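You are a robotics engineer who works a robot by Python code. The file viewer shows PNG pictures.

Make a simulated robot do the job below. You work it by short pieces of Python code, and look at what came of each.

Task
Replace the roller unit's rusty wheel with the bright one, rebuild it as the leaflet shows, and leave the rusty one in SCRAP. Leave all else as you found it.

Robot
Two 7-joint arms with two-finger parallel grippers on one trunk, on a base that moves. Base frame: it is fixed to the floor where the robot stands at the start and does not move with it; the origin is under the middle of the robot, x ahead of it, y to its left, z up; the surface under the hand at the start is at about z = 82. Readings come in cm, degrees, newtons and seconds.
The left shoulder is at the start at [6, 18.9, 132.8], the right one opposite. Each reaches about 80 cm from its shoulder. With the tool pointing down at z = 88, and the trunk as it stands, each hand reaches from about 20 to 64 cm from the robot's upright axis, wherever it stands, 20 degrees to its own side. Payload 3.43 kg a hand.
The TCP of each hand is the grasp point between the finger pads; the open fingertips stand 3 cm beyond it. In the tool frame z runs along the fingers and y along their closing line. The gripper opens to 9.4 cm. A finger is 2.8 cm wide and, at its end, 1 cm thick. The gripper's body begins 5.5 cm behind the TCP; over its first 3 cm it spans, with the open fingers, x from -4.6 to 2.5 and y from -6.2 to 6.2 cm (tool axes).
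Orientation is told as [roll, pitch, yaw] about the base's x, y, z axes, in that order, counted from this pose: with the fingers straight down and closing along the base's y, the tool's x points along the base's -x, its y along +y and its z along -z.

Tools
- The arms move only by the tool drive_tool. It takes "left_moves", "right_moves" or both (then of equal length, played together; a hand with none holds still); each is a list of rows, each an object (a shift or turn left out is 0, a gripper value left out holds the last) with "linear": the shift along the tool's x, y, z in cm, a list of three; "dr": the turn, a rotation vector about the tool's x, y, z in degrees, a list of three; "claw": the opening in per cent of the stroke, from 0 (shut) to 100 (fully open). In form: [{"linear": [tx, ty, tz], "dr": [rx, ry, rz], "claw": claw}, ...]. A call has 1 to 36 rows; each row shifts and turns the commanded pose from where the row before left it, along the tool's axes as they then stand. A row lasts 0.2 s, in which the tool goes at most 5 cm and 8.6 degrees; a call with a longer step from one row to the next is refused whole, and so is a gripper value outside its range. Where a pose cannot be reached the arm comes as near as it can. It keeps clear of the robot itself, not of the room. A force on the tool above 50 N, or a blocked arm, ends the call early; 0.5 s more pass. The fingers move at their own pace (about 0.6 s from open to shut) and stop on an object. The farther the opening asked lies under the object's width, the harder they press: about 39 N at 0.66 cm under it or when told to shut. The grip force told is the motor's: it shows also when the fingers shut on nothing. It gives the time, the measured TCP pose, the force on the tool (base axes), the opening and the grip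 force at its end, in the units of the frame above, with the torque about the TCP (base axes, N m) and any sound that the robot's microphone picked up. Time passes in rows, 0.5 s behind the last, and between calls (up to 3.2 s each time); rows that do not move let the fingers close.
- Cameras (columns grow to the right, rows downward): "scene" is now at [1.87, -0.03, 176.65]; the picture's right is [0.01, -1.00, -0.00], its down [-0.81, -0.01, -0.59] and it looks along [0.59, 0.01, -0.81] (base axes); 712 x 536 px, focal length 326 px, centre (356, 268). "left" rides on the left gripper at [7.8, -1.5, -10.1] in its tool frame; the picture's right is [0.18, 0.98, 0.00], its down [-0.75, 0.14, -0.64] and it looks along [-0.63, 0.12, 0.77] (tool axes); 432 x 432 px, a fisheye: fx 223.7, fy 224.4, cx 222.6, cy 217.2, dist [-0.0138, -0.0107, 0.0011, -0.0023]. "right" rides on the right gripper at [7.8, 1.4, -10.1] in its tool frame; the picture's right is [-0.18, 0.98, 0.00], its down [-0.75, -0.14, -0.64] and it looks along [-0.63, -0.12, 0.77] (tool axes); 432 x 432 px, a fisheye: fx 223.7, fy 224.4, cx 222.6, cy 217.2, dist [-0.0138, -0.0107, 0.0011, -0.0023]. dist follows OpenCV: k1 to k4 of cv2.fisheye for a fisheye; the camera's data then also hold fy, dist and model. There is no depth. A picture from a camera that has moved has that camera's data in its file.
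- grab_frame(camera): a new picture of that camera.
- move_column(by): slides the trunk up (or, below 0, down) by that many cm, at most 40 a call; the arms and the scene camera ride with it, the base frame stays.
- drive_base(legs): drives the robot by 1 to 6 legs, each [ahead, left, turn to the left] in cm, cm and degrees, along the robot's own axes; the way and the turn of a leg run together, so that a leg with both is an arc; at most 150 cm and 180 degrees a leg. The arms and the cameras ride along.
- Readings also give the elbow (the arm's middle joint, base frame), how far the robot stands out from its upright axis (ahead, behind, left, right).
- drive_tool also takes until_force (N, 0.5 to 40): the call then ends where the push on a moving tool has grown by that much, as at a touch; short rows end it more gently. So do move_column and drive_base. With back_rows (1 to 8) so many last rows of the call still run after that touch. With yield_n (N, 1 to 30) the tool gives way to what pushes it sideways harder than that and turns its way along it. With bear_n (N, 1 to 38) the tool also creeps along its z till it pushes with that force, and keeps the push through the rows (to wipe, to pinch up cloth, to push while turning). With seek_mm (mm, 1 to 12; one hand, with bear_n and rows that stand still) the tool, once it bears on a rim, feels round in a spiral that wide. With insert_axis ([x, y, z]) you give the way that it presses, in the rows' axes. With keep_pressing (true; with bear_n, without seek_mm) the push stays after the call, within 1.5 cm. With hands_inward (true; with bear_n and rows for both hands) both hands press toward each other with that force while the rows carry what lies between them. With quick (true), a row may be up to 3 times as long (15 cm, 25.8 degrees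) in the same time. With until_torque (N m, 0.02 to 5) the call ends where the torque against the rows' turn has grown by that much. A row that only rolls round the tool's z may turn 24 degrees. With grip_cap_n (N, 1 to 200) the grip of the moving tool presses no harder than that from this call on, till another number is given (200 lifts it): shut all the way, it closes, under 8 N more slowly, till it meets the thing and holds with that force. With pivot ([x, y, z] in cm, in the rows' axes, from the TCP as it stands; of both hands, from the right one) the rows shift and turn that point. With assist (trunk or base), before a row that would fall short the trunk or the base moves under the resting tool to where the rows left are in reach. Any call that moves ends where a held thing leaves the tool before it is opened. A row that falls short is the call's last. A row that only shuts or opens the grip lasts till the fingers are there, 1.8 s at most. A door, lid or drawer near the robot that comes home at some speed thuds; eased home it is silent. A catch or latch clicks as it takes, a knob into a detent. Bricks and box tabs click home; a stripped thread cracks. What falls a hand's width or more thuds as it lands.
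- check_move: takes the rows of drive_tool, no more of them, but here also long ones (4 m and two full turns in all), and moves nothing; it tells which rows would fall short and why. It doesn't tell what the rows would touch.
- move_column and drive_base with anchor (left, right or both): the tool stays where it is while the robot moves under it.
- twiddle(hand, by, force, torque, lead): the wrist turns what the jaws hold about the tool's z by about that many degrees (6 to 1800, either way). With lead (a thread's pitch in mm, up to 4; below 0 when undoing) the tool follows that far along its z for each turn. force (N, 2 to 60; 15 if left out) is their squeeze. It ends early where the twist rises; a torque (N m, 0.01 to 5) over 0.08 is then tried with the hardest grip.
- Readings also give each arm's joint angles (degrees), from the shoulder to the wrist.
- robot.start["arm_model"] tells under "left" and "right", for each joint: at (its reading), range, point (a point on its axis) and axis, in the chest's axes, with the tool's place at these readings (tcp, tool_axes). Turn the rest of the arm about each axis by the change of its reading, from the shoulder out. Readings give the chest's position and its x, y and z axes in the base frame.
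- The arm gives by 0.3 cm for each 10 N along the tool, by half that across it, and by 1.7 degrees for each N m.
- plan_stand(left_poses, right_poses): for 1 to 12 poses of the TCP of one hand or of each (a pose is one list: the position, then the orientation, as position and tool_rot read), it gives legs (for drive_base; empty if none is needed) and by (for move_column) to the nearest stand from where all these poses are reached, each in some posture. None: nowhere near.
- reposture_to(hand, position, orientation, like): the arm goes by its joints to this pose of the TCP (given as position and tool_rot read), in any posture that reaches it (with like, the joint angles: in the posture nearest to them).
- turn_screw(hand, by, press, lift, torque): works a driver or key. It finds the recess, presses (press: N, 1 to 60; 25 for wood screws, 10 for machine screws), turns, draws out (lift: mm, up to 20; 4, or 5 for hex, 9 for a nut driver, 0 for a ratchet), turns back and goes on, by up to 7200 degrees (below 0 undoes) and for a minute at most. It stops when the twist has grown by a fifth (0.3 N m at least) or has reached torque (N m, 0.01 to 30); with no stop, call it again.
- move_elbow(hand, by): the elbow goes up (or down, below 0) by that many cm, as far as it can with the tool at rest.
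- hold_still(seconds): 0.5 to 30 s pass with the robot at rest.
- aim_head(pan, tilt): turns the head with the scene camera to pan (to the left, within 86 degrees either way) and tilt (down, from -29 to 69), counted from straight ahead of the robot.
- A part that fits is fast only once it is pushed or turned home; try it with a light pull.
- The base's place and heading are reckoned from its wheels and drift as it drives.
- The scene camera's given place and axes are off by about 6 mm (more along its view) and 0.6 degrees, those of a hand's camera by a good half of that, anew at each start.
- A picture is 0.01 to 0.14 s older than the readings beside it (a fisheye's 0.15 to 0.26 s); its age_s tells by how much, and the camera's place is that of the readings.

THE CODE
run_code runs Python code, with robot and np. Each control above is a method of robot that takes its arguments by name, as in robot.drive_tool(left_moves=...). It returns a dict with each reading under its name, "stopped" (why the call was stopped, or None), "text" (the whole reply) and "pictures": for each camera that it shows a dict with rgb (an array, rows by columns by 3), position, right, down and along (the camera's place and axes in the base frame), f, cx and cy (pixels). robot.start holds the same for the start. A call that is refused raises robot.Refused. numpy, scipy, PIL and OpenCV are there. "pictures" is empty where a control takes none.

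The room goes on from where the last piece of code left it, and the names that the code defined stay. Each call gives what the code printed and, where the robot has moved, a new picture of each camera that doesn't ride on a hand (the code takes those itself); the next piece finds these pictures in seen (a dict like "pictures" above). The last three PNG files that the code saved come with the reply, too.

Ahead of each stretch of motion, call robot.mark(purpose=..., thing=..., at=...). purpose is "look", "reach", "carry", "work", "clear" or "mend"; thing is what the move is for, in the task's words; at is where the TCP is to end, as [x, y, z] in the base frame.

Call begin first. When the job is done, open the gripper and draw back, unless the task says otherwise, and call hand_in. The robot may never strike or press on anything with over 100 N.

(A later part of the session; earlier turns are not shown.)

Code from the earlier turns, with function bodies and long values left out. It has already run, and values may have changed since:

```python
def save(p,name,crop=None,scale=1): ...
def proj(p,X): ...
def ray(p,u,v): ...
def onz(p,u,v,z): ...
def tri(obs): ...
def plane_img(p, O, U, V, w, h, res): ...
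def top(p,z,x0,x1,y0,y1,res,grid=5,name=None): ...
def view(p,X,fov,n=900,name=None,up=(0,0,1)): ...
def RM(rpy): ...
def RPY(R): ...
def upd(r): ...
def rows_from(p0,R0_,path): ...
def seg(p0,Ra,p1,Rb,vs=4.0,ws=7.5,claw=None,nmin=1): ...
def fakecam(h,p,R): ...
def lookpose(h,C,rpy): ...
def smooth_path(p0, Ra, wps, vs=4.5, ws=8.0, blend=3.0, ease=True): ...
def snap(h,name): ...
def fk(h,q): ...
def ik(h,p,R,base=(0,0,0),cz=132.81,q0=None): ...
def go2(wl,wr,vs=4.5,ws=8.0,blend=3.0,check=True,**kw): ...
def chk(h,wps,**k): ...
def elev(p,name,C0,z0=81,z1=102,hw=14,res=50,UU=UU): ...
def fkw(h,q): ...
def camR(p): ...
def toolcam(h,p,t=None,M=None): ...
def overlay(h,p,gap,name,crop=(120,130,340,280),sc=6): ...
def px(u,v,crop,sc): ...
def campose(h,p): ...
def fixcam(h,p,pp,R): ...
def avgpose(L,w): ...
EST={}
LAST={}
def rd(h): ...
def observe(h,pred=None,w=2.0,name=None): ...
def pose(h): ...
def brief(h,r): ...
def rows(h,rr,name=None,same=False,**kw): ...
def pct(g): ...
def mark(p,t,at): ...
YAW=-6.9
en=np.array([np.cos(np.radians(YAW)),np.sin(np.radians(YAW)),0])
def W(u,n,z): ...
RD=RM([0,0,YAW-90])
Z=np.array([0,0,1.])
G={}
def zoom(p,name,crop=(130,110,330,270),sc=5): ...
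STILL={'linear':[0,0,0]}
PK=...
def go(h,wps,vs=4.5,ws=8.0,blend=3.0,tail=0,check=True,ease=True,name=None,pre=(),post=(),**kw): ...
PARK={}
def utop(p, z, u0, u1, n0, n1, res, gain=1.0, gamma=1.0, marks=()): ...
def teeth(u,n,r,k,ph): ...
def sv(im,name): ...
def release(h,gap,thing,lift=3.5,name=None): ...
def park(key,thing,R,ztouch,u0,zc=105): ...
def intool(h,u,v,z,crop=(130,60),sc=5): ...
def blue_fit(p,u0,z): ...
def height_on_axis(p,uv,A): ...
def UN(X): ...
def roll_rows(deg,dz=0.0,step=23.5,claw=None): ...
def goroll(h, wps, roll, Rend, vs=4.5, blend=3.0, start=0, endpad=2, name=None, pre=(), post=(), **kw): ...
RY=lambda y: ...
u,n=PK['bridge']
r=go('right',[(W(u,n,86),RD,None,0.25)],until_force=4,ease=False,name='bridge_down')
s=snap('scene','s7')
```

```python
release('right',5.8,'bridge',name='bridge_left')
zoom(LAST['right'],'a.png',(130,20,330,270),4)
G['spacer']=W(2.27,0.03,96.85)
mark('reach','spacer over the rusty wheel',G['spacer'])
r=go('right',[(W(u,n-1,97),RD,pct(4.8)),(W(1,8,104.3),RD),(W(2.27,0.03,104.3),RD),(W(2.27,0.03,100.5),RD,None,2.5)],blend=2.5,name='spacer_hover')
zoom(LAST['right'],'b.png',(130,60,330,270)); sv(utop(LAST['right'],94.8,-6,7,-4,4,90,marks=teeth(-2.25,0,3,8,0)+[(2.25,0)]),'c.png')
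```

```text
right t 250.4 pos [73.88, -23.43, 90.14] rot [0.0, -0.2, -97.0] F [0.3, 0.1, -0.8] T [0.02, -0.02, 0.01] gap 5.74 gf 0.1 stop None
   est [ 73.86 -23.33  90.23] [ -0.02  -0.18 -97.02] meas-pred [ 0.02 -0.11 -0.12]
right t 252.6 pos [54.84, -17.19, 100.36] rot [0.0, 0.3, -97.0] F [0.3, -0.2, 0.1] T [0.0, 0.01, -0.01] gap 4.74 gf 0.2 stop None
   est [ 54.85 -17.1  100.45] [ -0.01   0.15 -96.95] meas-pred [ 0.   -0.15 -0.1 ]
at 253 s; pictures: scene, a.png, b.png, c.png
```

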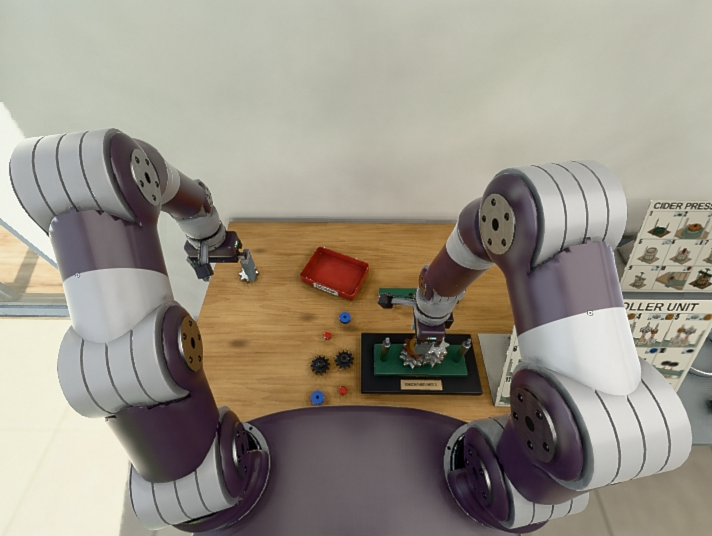

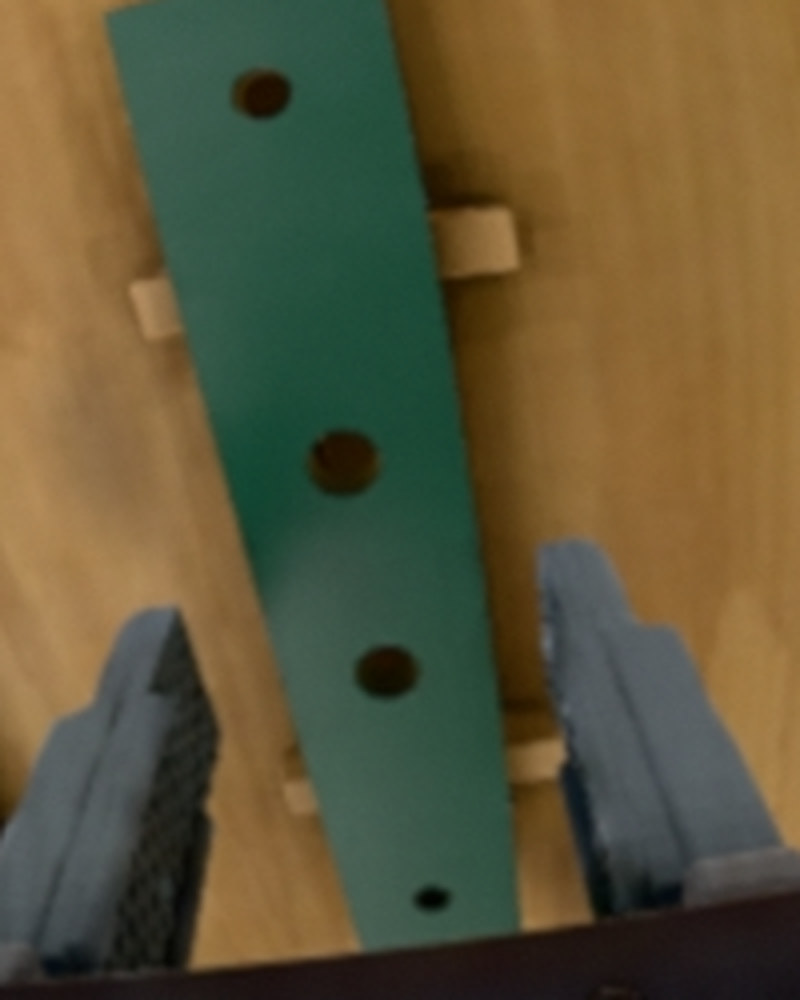

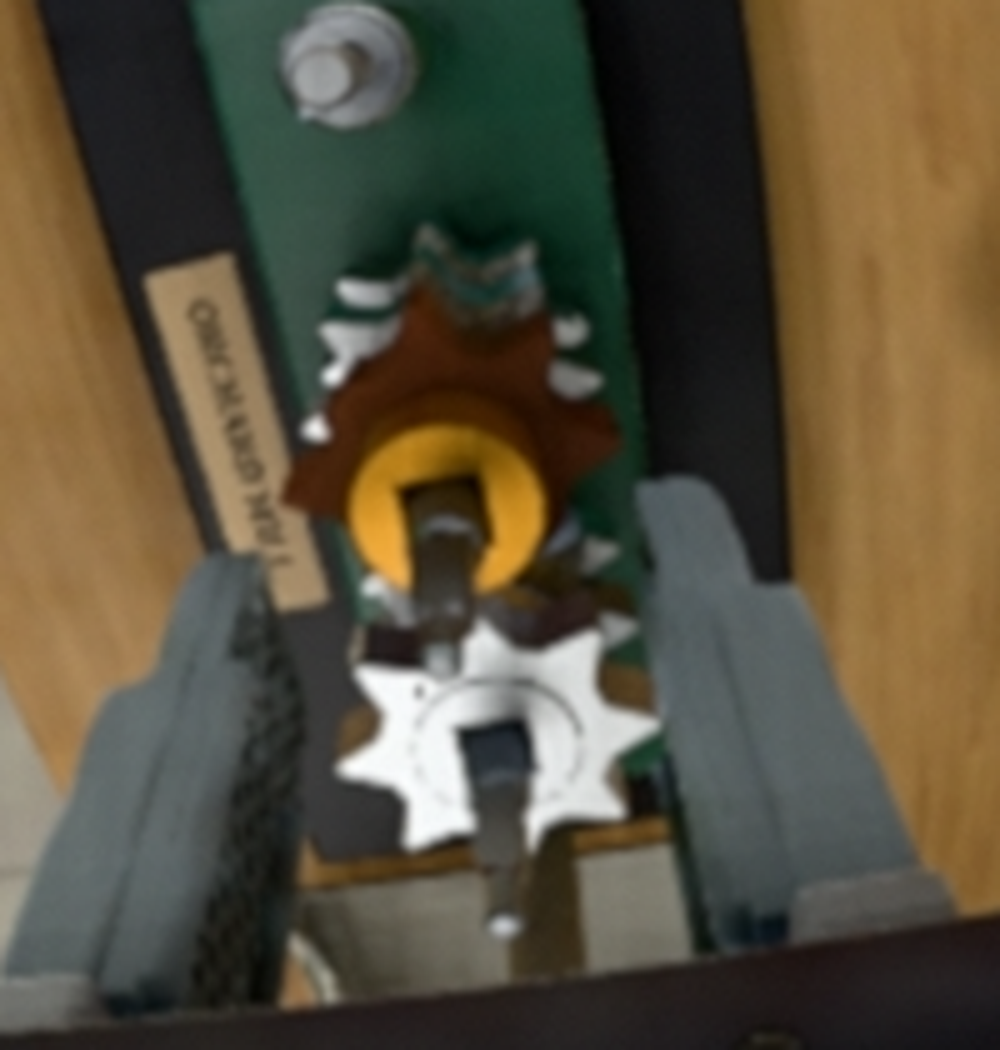

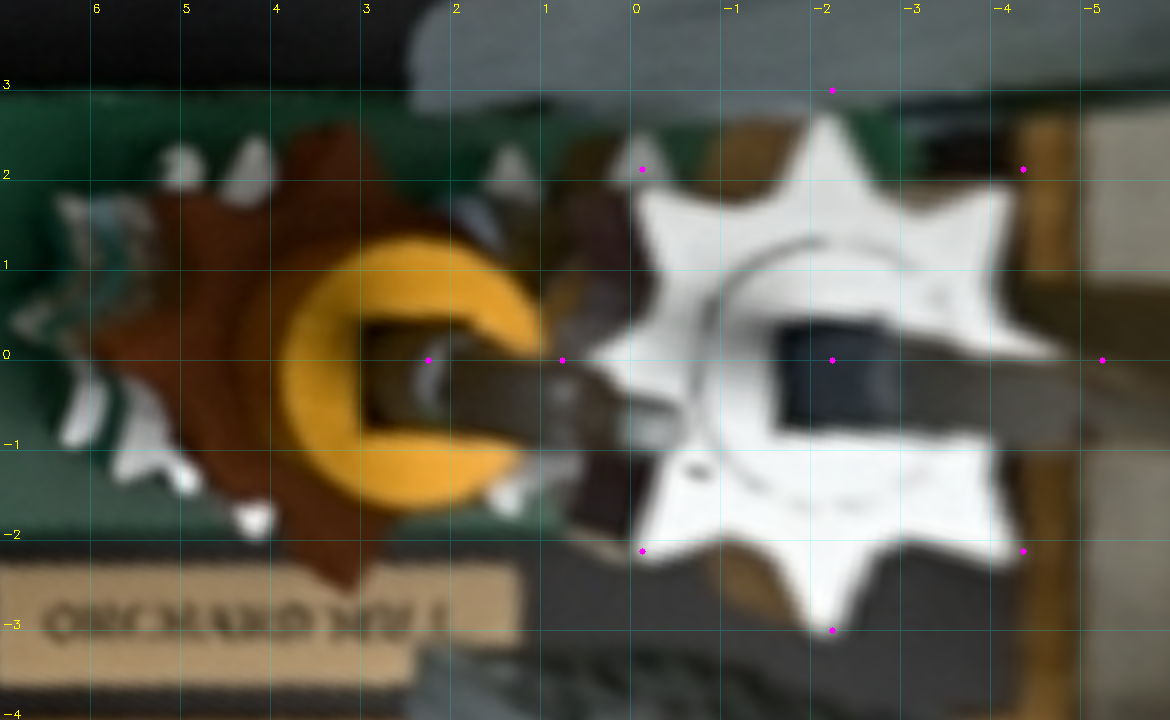

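```python
G['spacer']=W(2.25,-0.07,96.85)
r=go('right',[(G['spacer'],RD,None,1.6)],name='spacer_pre')
zoom(LAST['right'],'a.png',(130,60,330,270))
sv(utop(LAST['right'],94.8,-6,7,-4,4,90,marks=teeth(-2.25,0,3,8,0)+[(2.25,0)]),'b.png'); print(UN(EST['right'][0]))
```

```text
right t 253.8 pos [54.87, -17.0, 96.81] rot [-0.1, 0.3, -97.0] F [0.4, -0.6, 0.2] T [0.02, 0.0, 0.01] gap 4.74 gf 0.0 stop None
   est [ 54.79 -17.02  96.84] [ -0.05   0.15 -96.94] meas-pred [ 0.07  0.01 -0.01]
[ 2.26 -0.04 96.84]
at 254 s; pictures: scene, a.png, b.png
```

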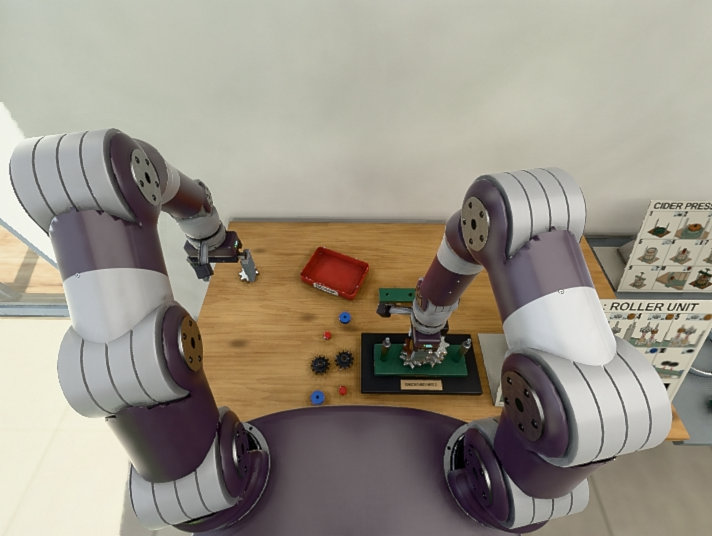

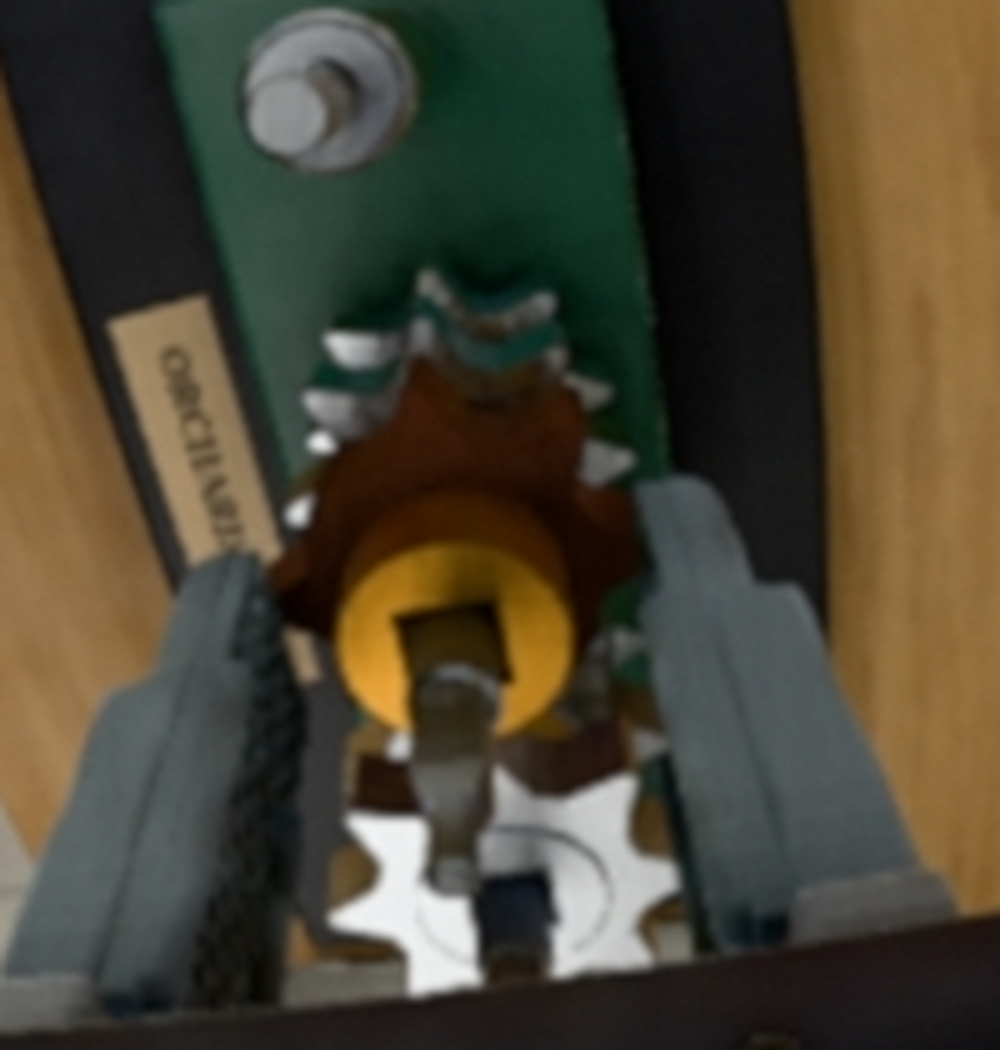

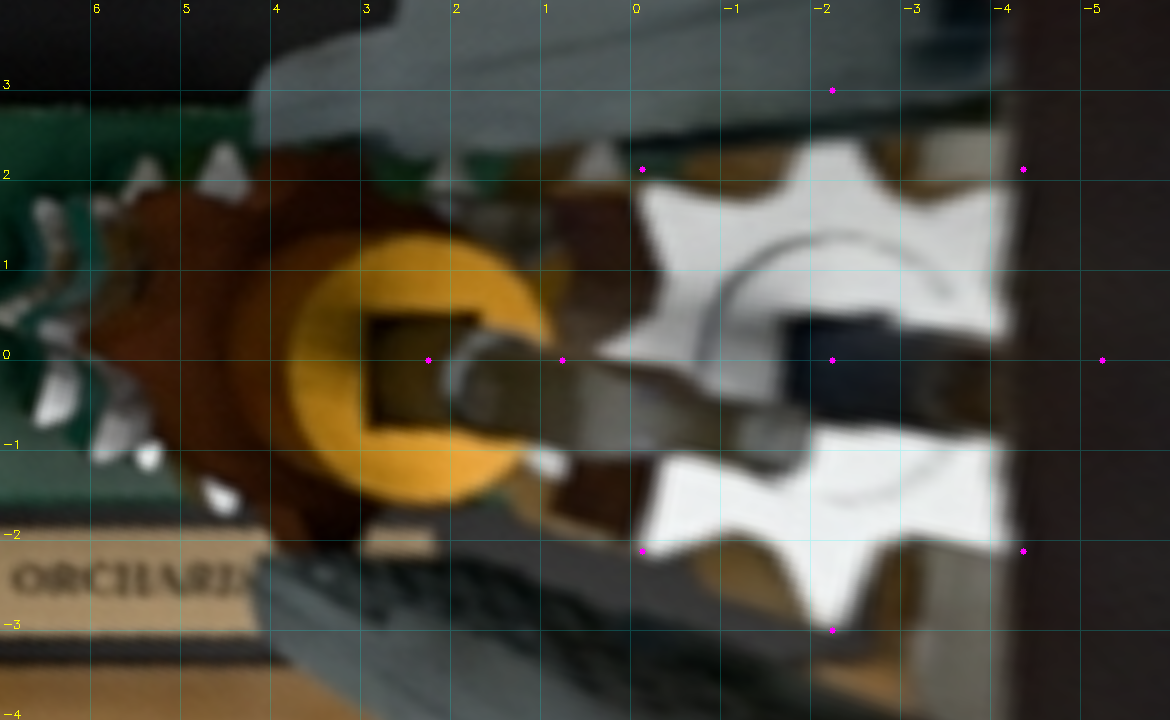

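```python
r=go('right',[(EST['right'][0]-0.08*en,RD,pct(3.8))],post=[{'claw':0},STILL,STILL],grip_cap_n=22,name='spacer_grip')
G['spacer_m']=EST['right']
zoom(LAST['right'],'a.png',(130,60,330,270))
assert 2.7<r['right_finger_gap']<3.2 and np.linalg.norm(r['right_ft_force'])<8
mark('work','spacer over the rusty wheel',G['spacer']+7*Z)
r=go('right',[(EST['right'][0]+7*Z,RD,None,0.5)],until_force=10,ease=False,name='spacer_up')
zoom(LAST['right'],'b.png',(130,60,330,270)); sv(utop(LAST['right'],93.1,-6,7,-4,4,90,1.3,0.7,marks=teeth(2.25,0,2.9,8,0)),'c.png')
```

```text
right t 255.4 pos [54.76, -17.2, 96.97] rot [0.1, -0.2, -96.7] F [0.6, -1.0, 1.9] T [-0.04, 0.02, 0.02] gap 2.89 gf 18.9 stop None
   > left_mean force: [0.3, 0.07, 0.06]
   > right_mean force: [0.19, -0.94, 2.17]
   est [ 54.73 -17.06  96.92] [  0.06  -0.09 -96.78] meas-pred [ 0.05 -0.1   0.16]
right t 258.6 pos [54.59, -17.13, 104.0] rot [-0.1, -0.1, -96.5] F [0.3, 0.8, -1.5] T [-0.02, -0.01, 0.01] gap 2.89 gf 19.6 stop None
   est [ 54.68 -17.04 103.97] [ -0.    -0.07 -96.73] meas-pred [-0.09  0.04  0.1 ]
at 259 s; pictures: scene, a.png, b.png, c.png
```

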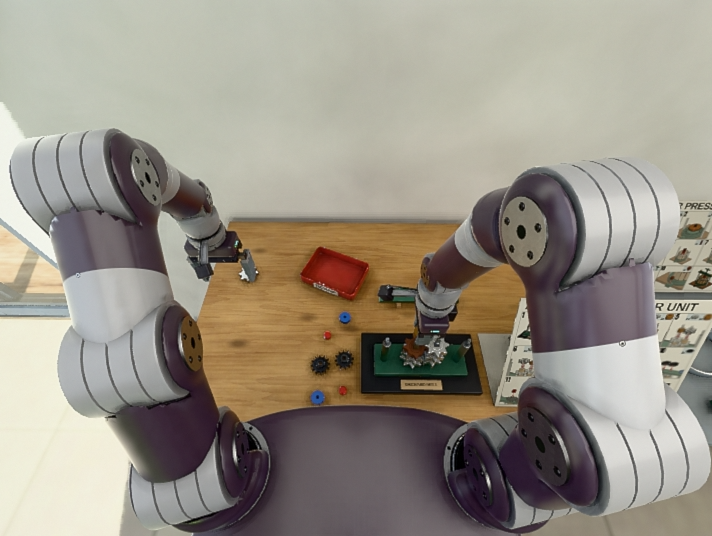

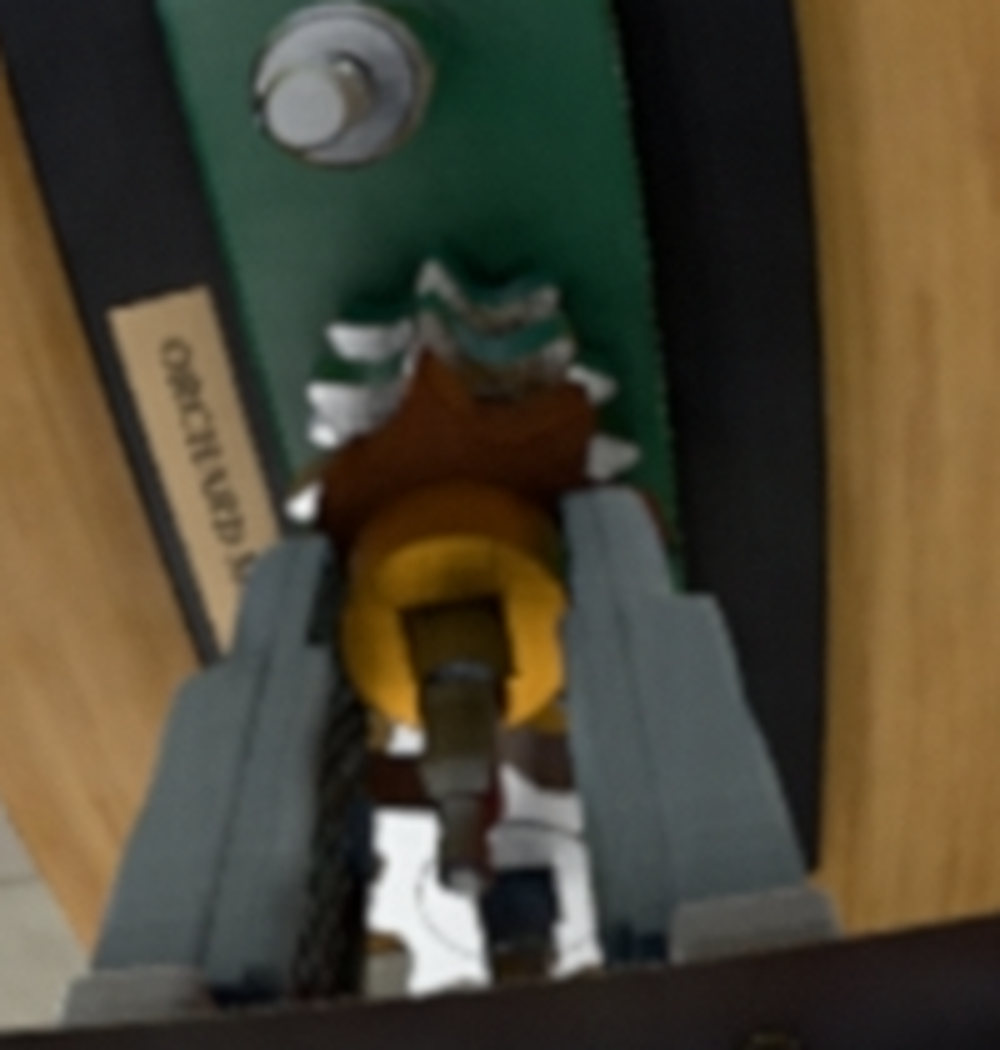

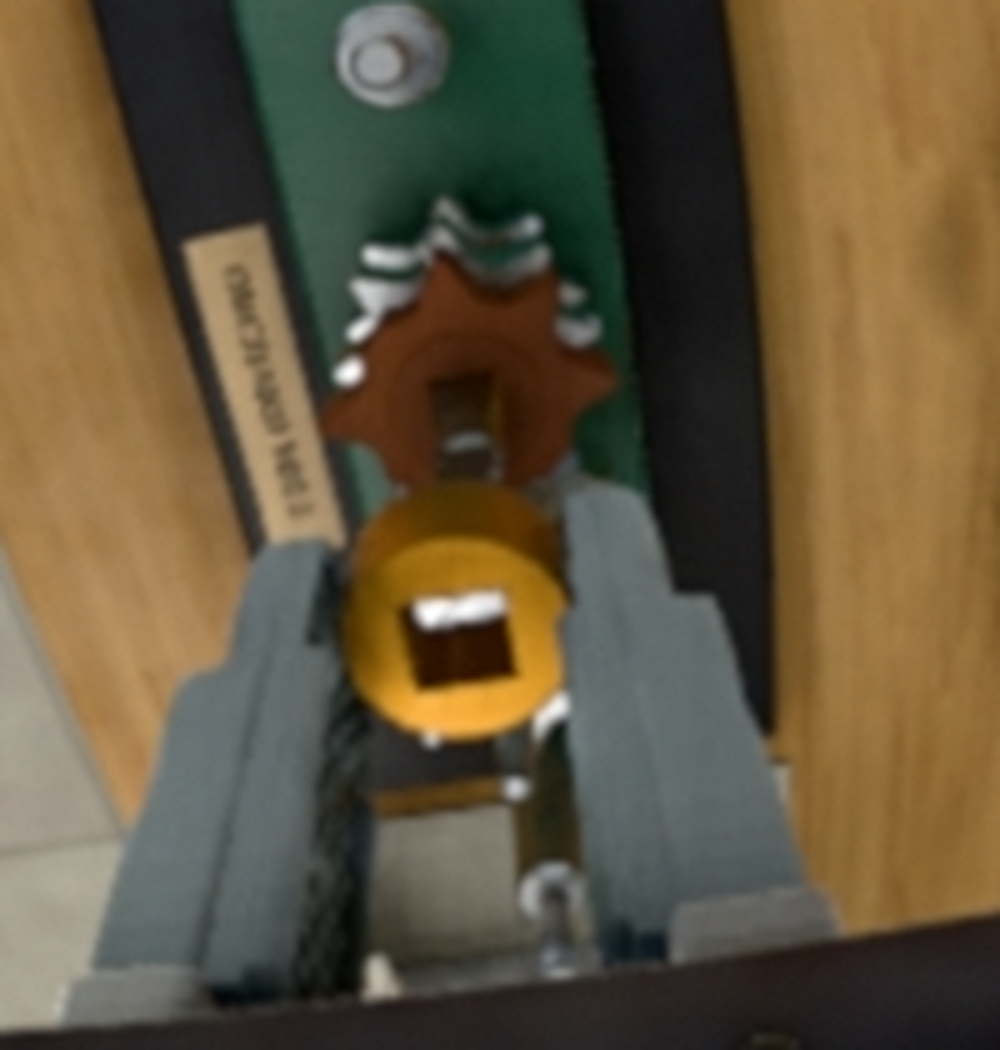

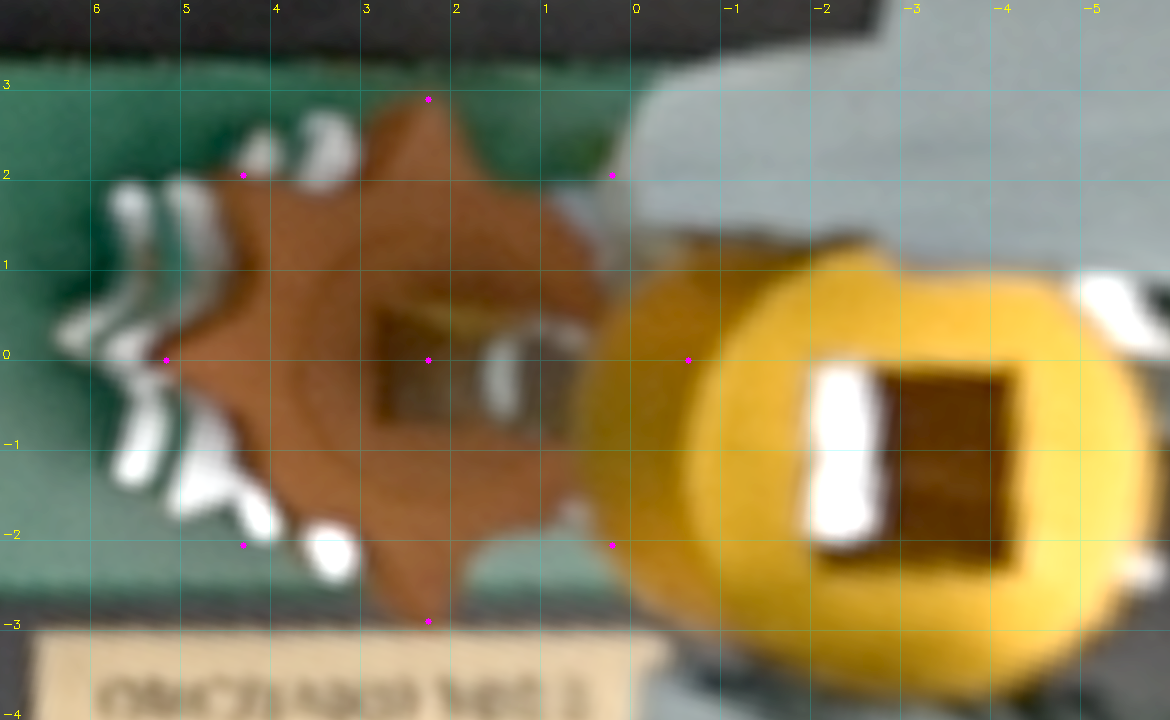

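```python
PK['spacer']=(1.0,12.4); u,n=PK['spacer']
mark('carry','spacer',W(u,n,85.4))
r=go('right',[(W(2,2,104.5),RD),(W(1.2,11,102.5),RD),(W(u,n,94),RD),(W(u,n,86.2),RD,None,3.0)],blend=3.5,vs=4)
r=go('right',[(W(u,n,84.6),RD,None,0.2)],until_force=2.5,ease=False,name='spacer_down')
PARK['spacer']=EST['right']
zoom(LAST['right'],'a.png',(130,60,330,270))
assert r['stopped']
release('right',4.4,'spacer',name='spacer_left')
zoom(LAST['right'],'b.png',(130,60,330,270))
RW=RY(YAW-90+22.5)
G['wheelR']=W(-2.27,-0.07,96.85)
mark('reach','right top wheel',G['wheelR'])
r=go('right',[(W(u,n,97),RD,pct(7.0)),(W(-0.8,8,104.3),RY(-85)),(W(-2.27,-0.07,104.3),RW),(G['wheelR'],RW,None,2.0)],blend=2.5,name='wheelR_pre')
print(UN(EST['right'][0]))
sv(utop(LAST['right'],94.8,-7,6,-4,4,90,marks=teeth(-2.25,0,2.9,8,0)),'c.png')
```

```text
right t 260.9 pos [67.0, -19.79, 86.02] rot [0.1, 0.4, -97.0] F [0.7, 0.8, -0.8] T [0.04, -0.02, 0.04] gap 2.89 gf 18.9 stop None
   est [ 67.01 -19.78  86.12] [  0.04   0.21 -96.97] meas-pred [ 0.05 -0.03 -0.16]
right t 262.5 pos [66.93, -19.79, 85.39] rot [-0.1, 0.3, -97.0] F [1.1, -0.8, 0.0] T [0.01, 0.0, -0.02] gap 2.89 gf 19.5 stop stopped in row 6 (right hand): the force on the tool changed by as much as was asked; the commanded pose now lies on the row's line, as far along as the tool got
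   > stopped in row 6 (right hand): the force on the tool changed by as much as was asked; the commanded pose now lies on the row's line, as far along as the tool got
   est [ 66.92 -19.79  85.37] [ -0.07   0.3  -97.08] meas-pred None
right t 263.8 pos [66.85, -19.69, 89.11] rot [0.0, -0.1, -97.0] F [-0.2, -0.3, -0.8] T [0.0, 0.05, 0.05] gap 4.39 gf 0.1 stop None
   est [ 66.92 -19.72  88.97] [ -0.05   0.07 -97.07] meas-pred [-0.01  0.14  0.19]
right t 266.6 pos [54.18, -21.56, 96.72] rot [0.1, 0.1, -74.5] F [0.4, 0.2, 0.3] T [0.01, -0.02, 0.01] gap 7.02 gf 0.0 stop None
   est [ 54.19 -21.54  96.82] [  0.08   0.05 -74.43] meas-pred [-0.03 -0.05 -0.06]
[-2.3  -0.08 96.82]
at 267 s; pictures: scene, a.png, b.png, c.png
```

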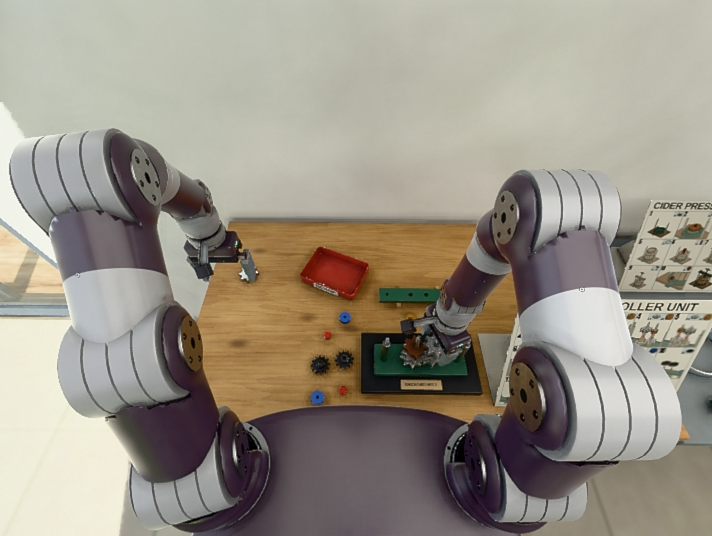

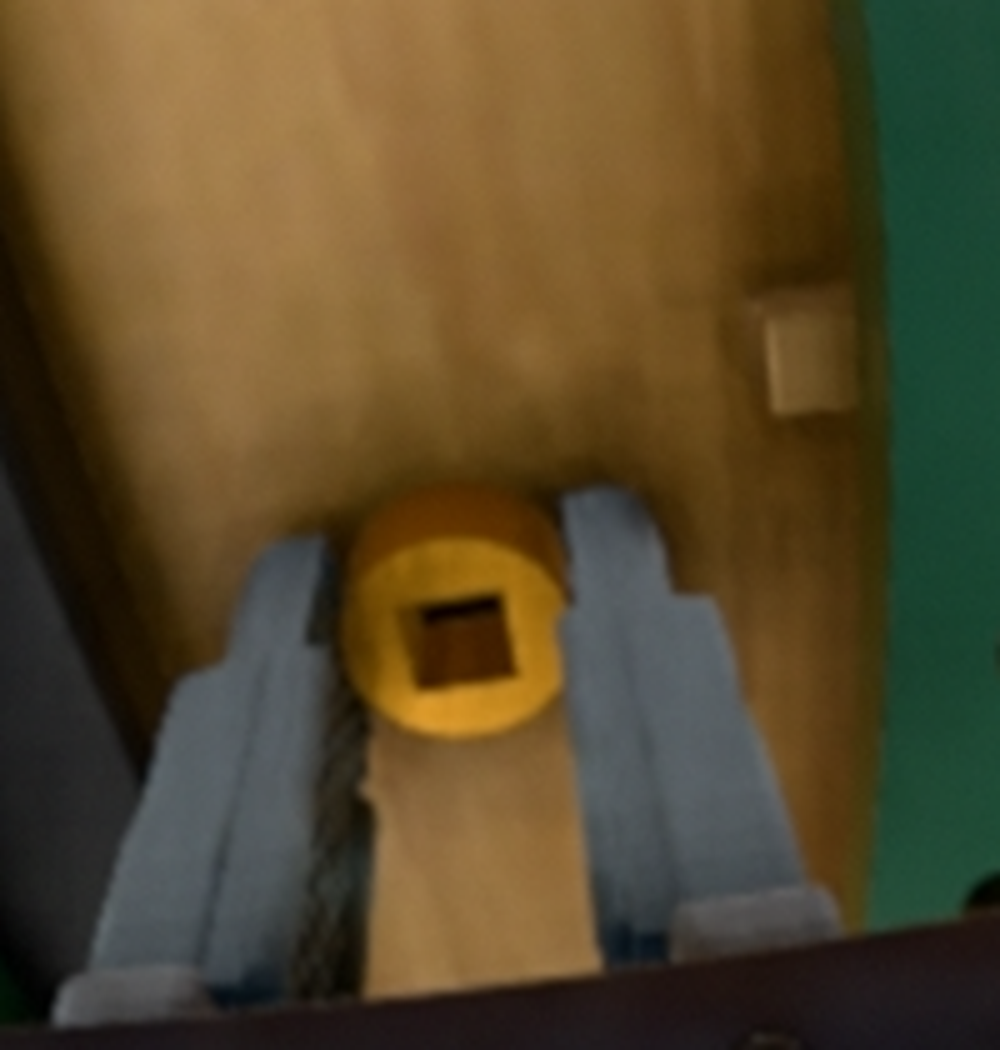

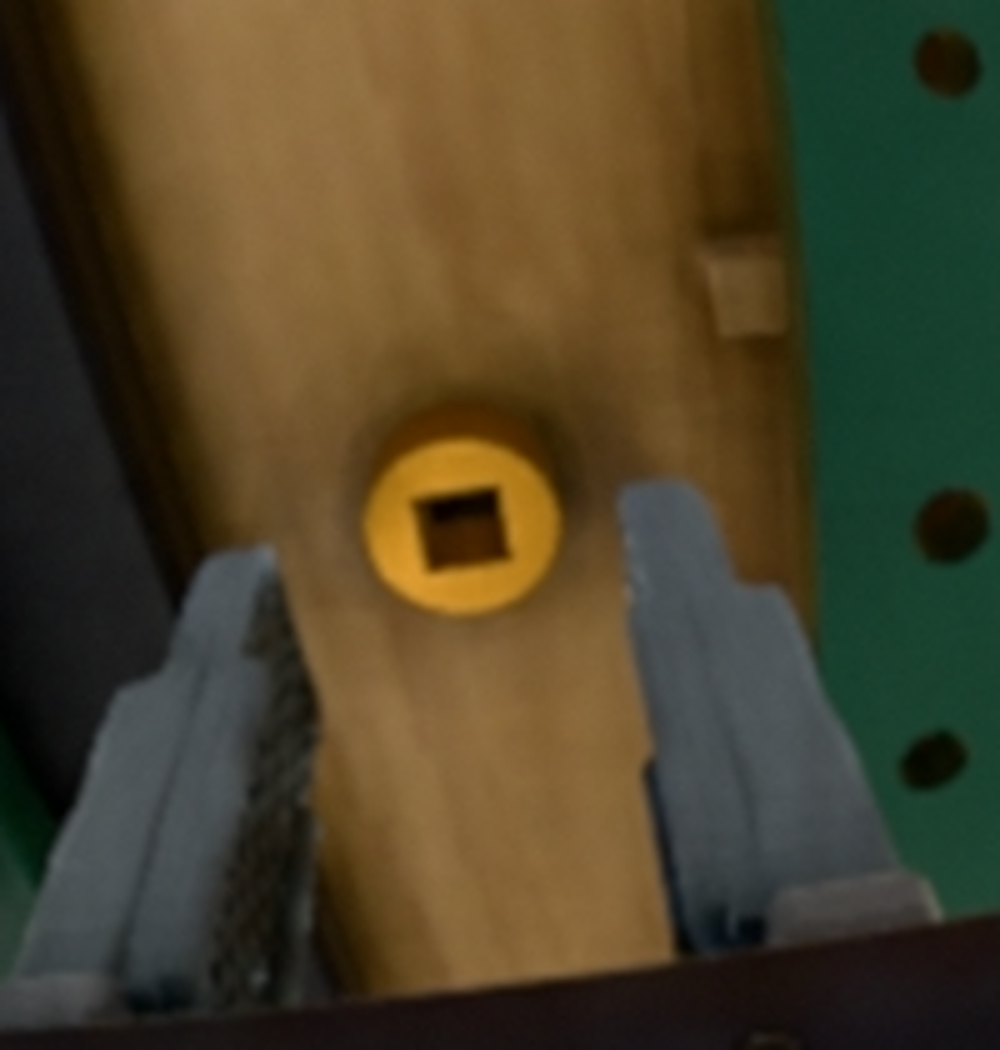

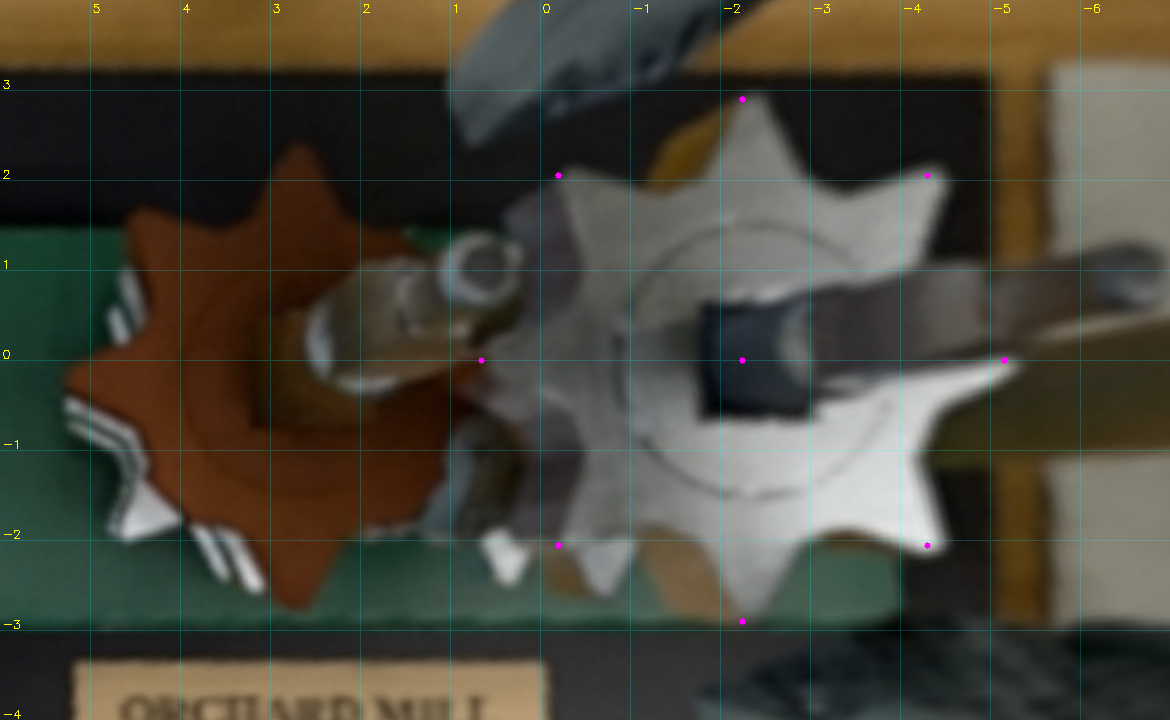

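```python
r=rows('right',[{'claw':0},STILL,STILL],grip_cap_n=28,name='wheelR_grip',same=True)
G['wheelR_m']=EST['right']
zoom(LAST['right'],'a.png',(130,60,330,270))
assert 5.2<r['right_finger_gap']<5.7 and np.linalg.norm(r['right_ft_force'])<8
mark('work','right top wheel',G['wheelR']+7*Z)
r=go('right',[(EST['right'][0]+7*Z,RW,None,0.5)],until_force=10,ease=False,name='wheelR_up',tail=2)
zoom(LAST['right'],'b.png',(130,60,330,270)); sv(utop(LAST['right'],93.3,-2,7,-4,4,90,1.3,0.7,marks=teeth(2.25,0,2.9,8,0)),'c.png')
```

```text
right t 268.0 pos [54.22, -21.58, 96.77] rot [-0.1, 0.0, -74.5] F [-0.1, 0.2, 1.8] T [-0.06, 0.01, -0.03] gap 5.4 gf 22.9 stop None
   > left_mean force: [-0.04, 0.0, -0.1]
   > right_mean force: [0.14, -0.51, 1.36]
   est [ 54.22 -21.56  96.8 ] [  0.01   0.02 -74.47] meas-pred [ 0.06 -0.05 -0.04]
right t 271.4 pos [54.32, -21.49, 103.75] rot [-0.2, 0.0, -73.9] F [-0.6, -0.2, -2.0] T [0.02, 0.02, -0.01] gap 5.4 gf 23.8 stop None
   > left_mean force: [-0.69, 0.18, -0.19]
   > right_mean force: [-0.15, 0.0, -1.63]
   est [ 54.24 -21.54 103.77] [ -0.06   0.01 -74.17] meas-pred [ 0.05  0.05 -0.07]
at 271 s; pictures: scene, a.png, b.png, c.png
```

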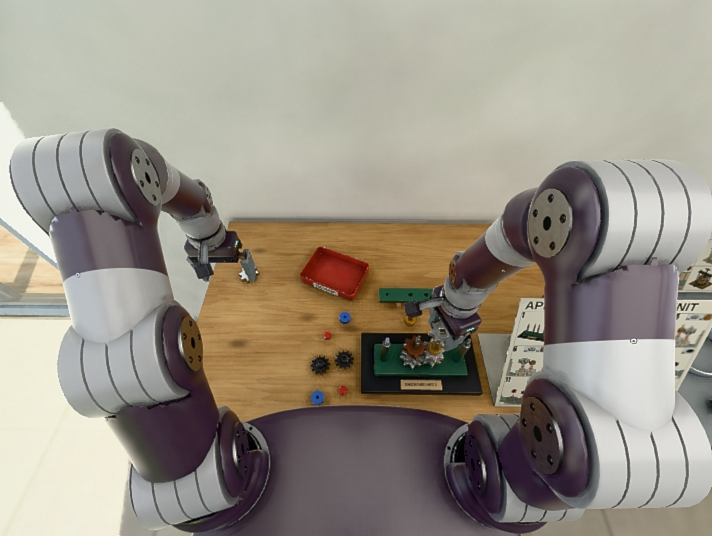

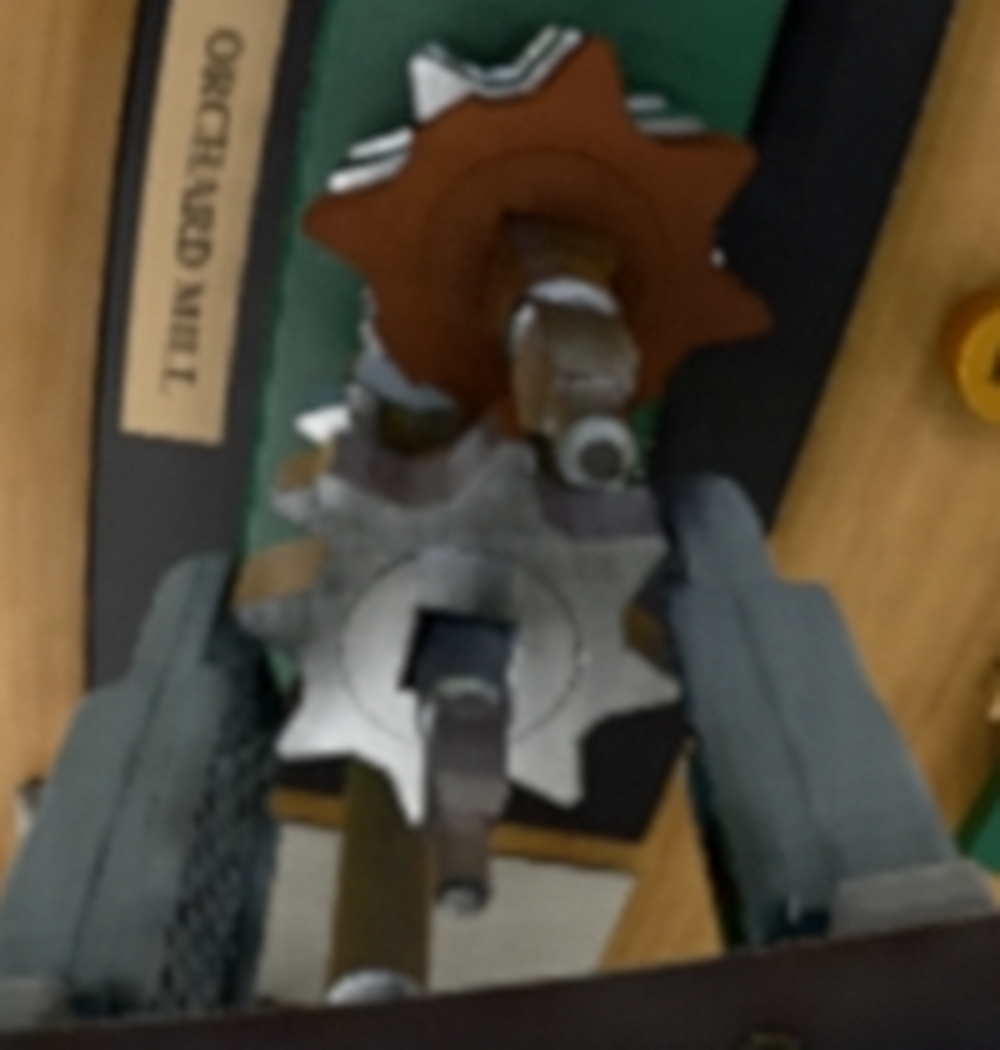

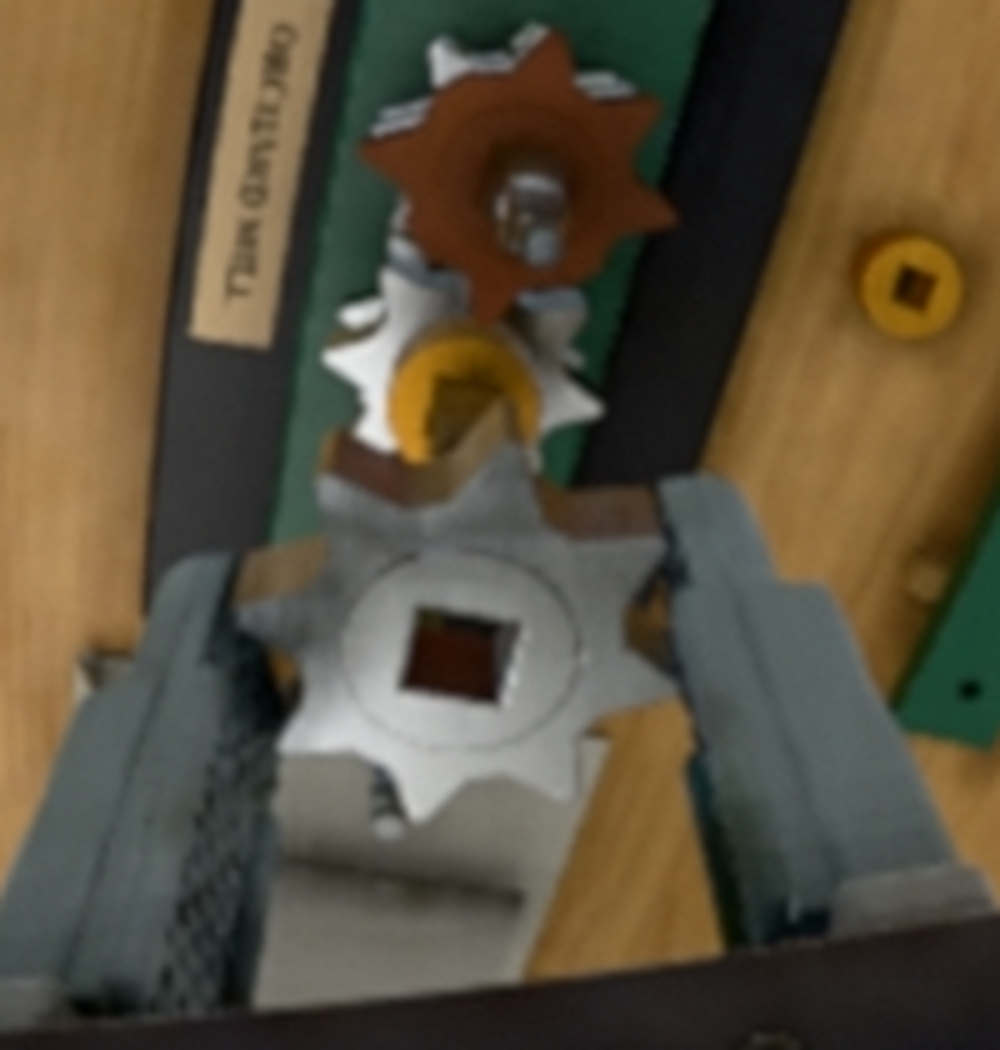

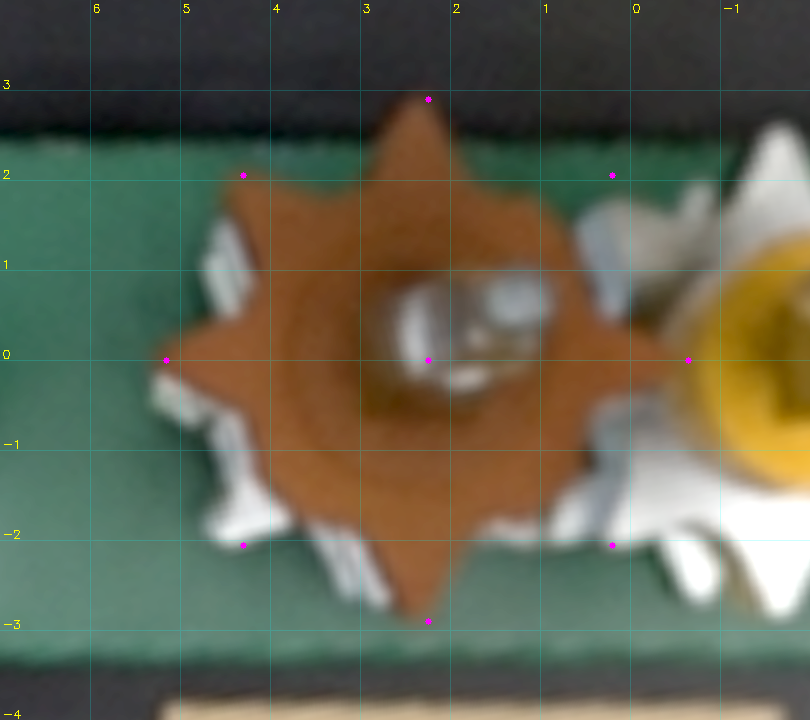

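```python
def go2(wl,wr,vs=4.5,ws=8.0,blend=3.0,name=None,**kw):
    pl,Rl=pose('left'); pr,Rr=pose('right')
    A=smooth_path(pl,Rl,wl,vs,ws,blend); B=smooth_path(pr,Rr,wr,vs,ws,blend)
    ra=rows_from(pl,Rl,A); rb=rows_from(pr,Rr,B); n=max(len(ra),len(rb))
    ra+=[{'linear':[0,0,0]}]*(n-len(ra)); rb+=[{'linear':[0,0,0]}]*(n-len(rb))
    t=robot.check_move(left_moves=ra,right_moves=rb)['text']
    if 'every row is in reach' not in t: print('CHECK:',t); raise RuntimeError('not in reach')
    r=upd(robot.drive_tool(left_moves=ra,right_moves=rb,**kw)); brief('left',r); brief('right',r)
    ok=r['stopped'] is None
    observe('left',A[-1][:2] if ok else None,name=None if name is None else name+'_l'); observe('right',B[-1][:2] if ok else None,name=None if name is None else name+'_r'); return r
observe('left',EST['left'])
RR_=RY(YAW+45)
mark('reach','rusty wheel',W(2.27,-0.03,95.25))
r=go2([(W(20,3,106),RY(20),pct(5.4)),(W(2.27,-0.03,104.5),RR_),(W(2.27,-0.03,98.5),RR_,None,2.2)],[(W(-3,3,104.8),RW),(W(-11,19,104.5),RW)],blend=3,name='rusty_hover')
zoom(LAST['left'],'a.png',(120,60,320,270)); sv(utop(LAST['left'],93.3,-5,7,-4,4,90,1.1,0.8,marks=teeth(2.25,0,2.9,8,0)+[(-2.25,0)]),'b.png'); print(UN(EST['left'][0]))
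```

```text
est [ 71.79  24.56 106.9 ] [-0.03  0.12 -6.1 ] meas-pred [ 0.05  0.07 -0.12]
left t 275.3 pos [54.91, -17.15, 98.41] rot [0.1, 0.1, 38.0] F [0.2, 0.4, 0.9] T [0.05, 0.01, -0.01] gap 5.39 gf 0.0 stop None
right t 275.3 pos [72.05, -32.55, 104.45] rot [0.0, 0.2, -74.5] F [-0.6, -0.4, -2.2] T [0.04, 0.0, -0.01] gap 5.4 gf 23.1 stop None
   est [ 54.83 -17.08  98.49] [ 0.03  0.07 38.02] meas-pred [ 0.07 -0.13 -0.03]
   est [ 72.07 -32.51 104.51] [ -0.02   0.07 -74.44] meas-pred [-0.05 -0.07  0.02]
[ 2.21  0.01 98.49]
at 275 s; pictures: scene, a.png, b.png
```

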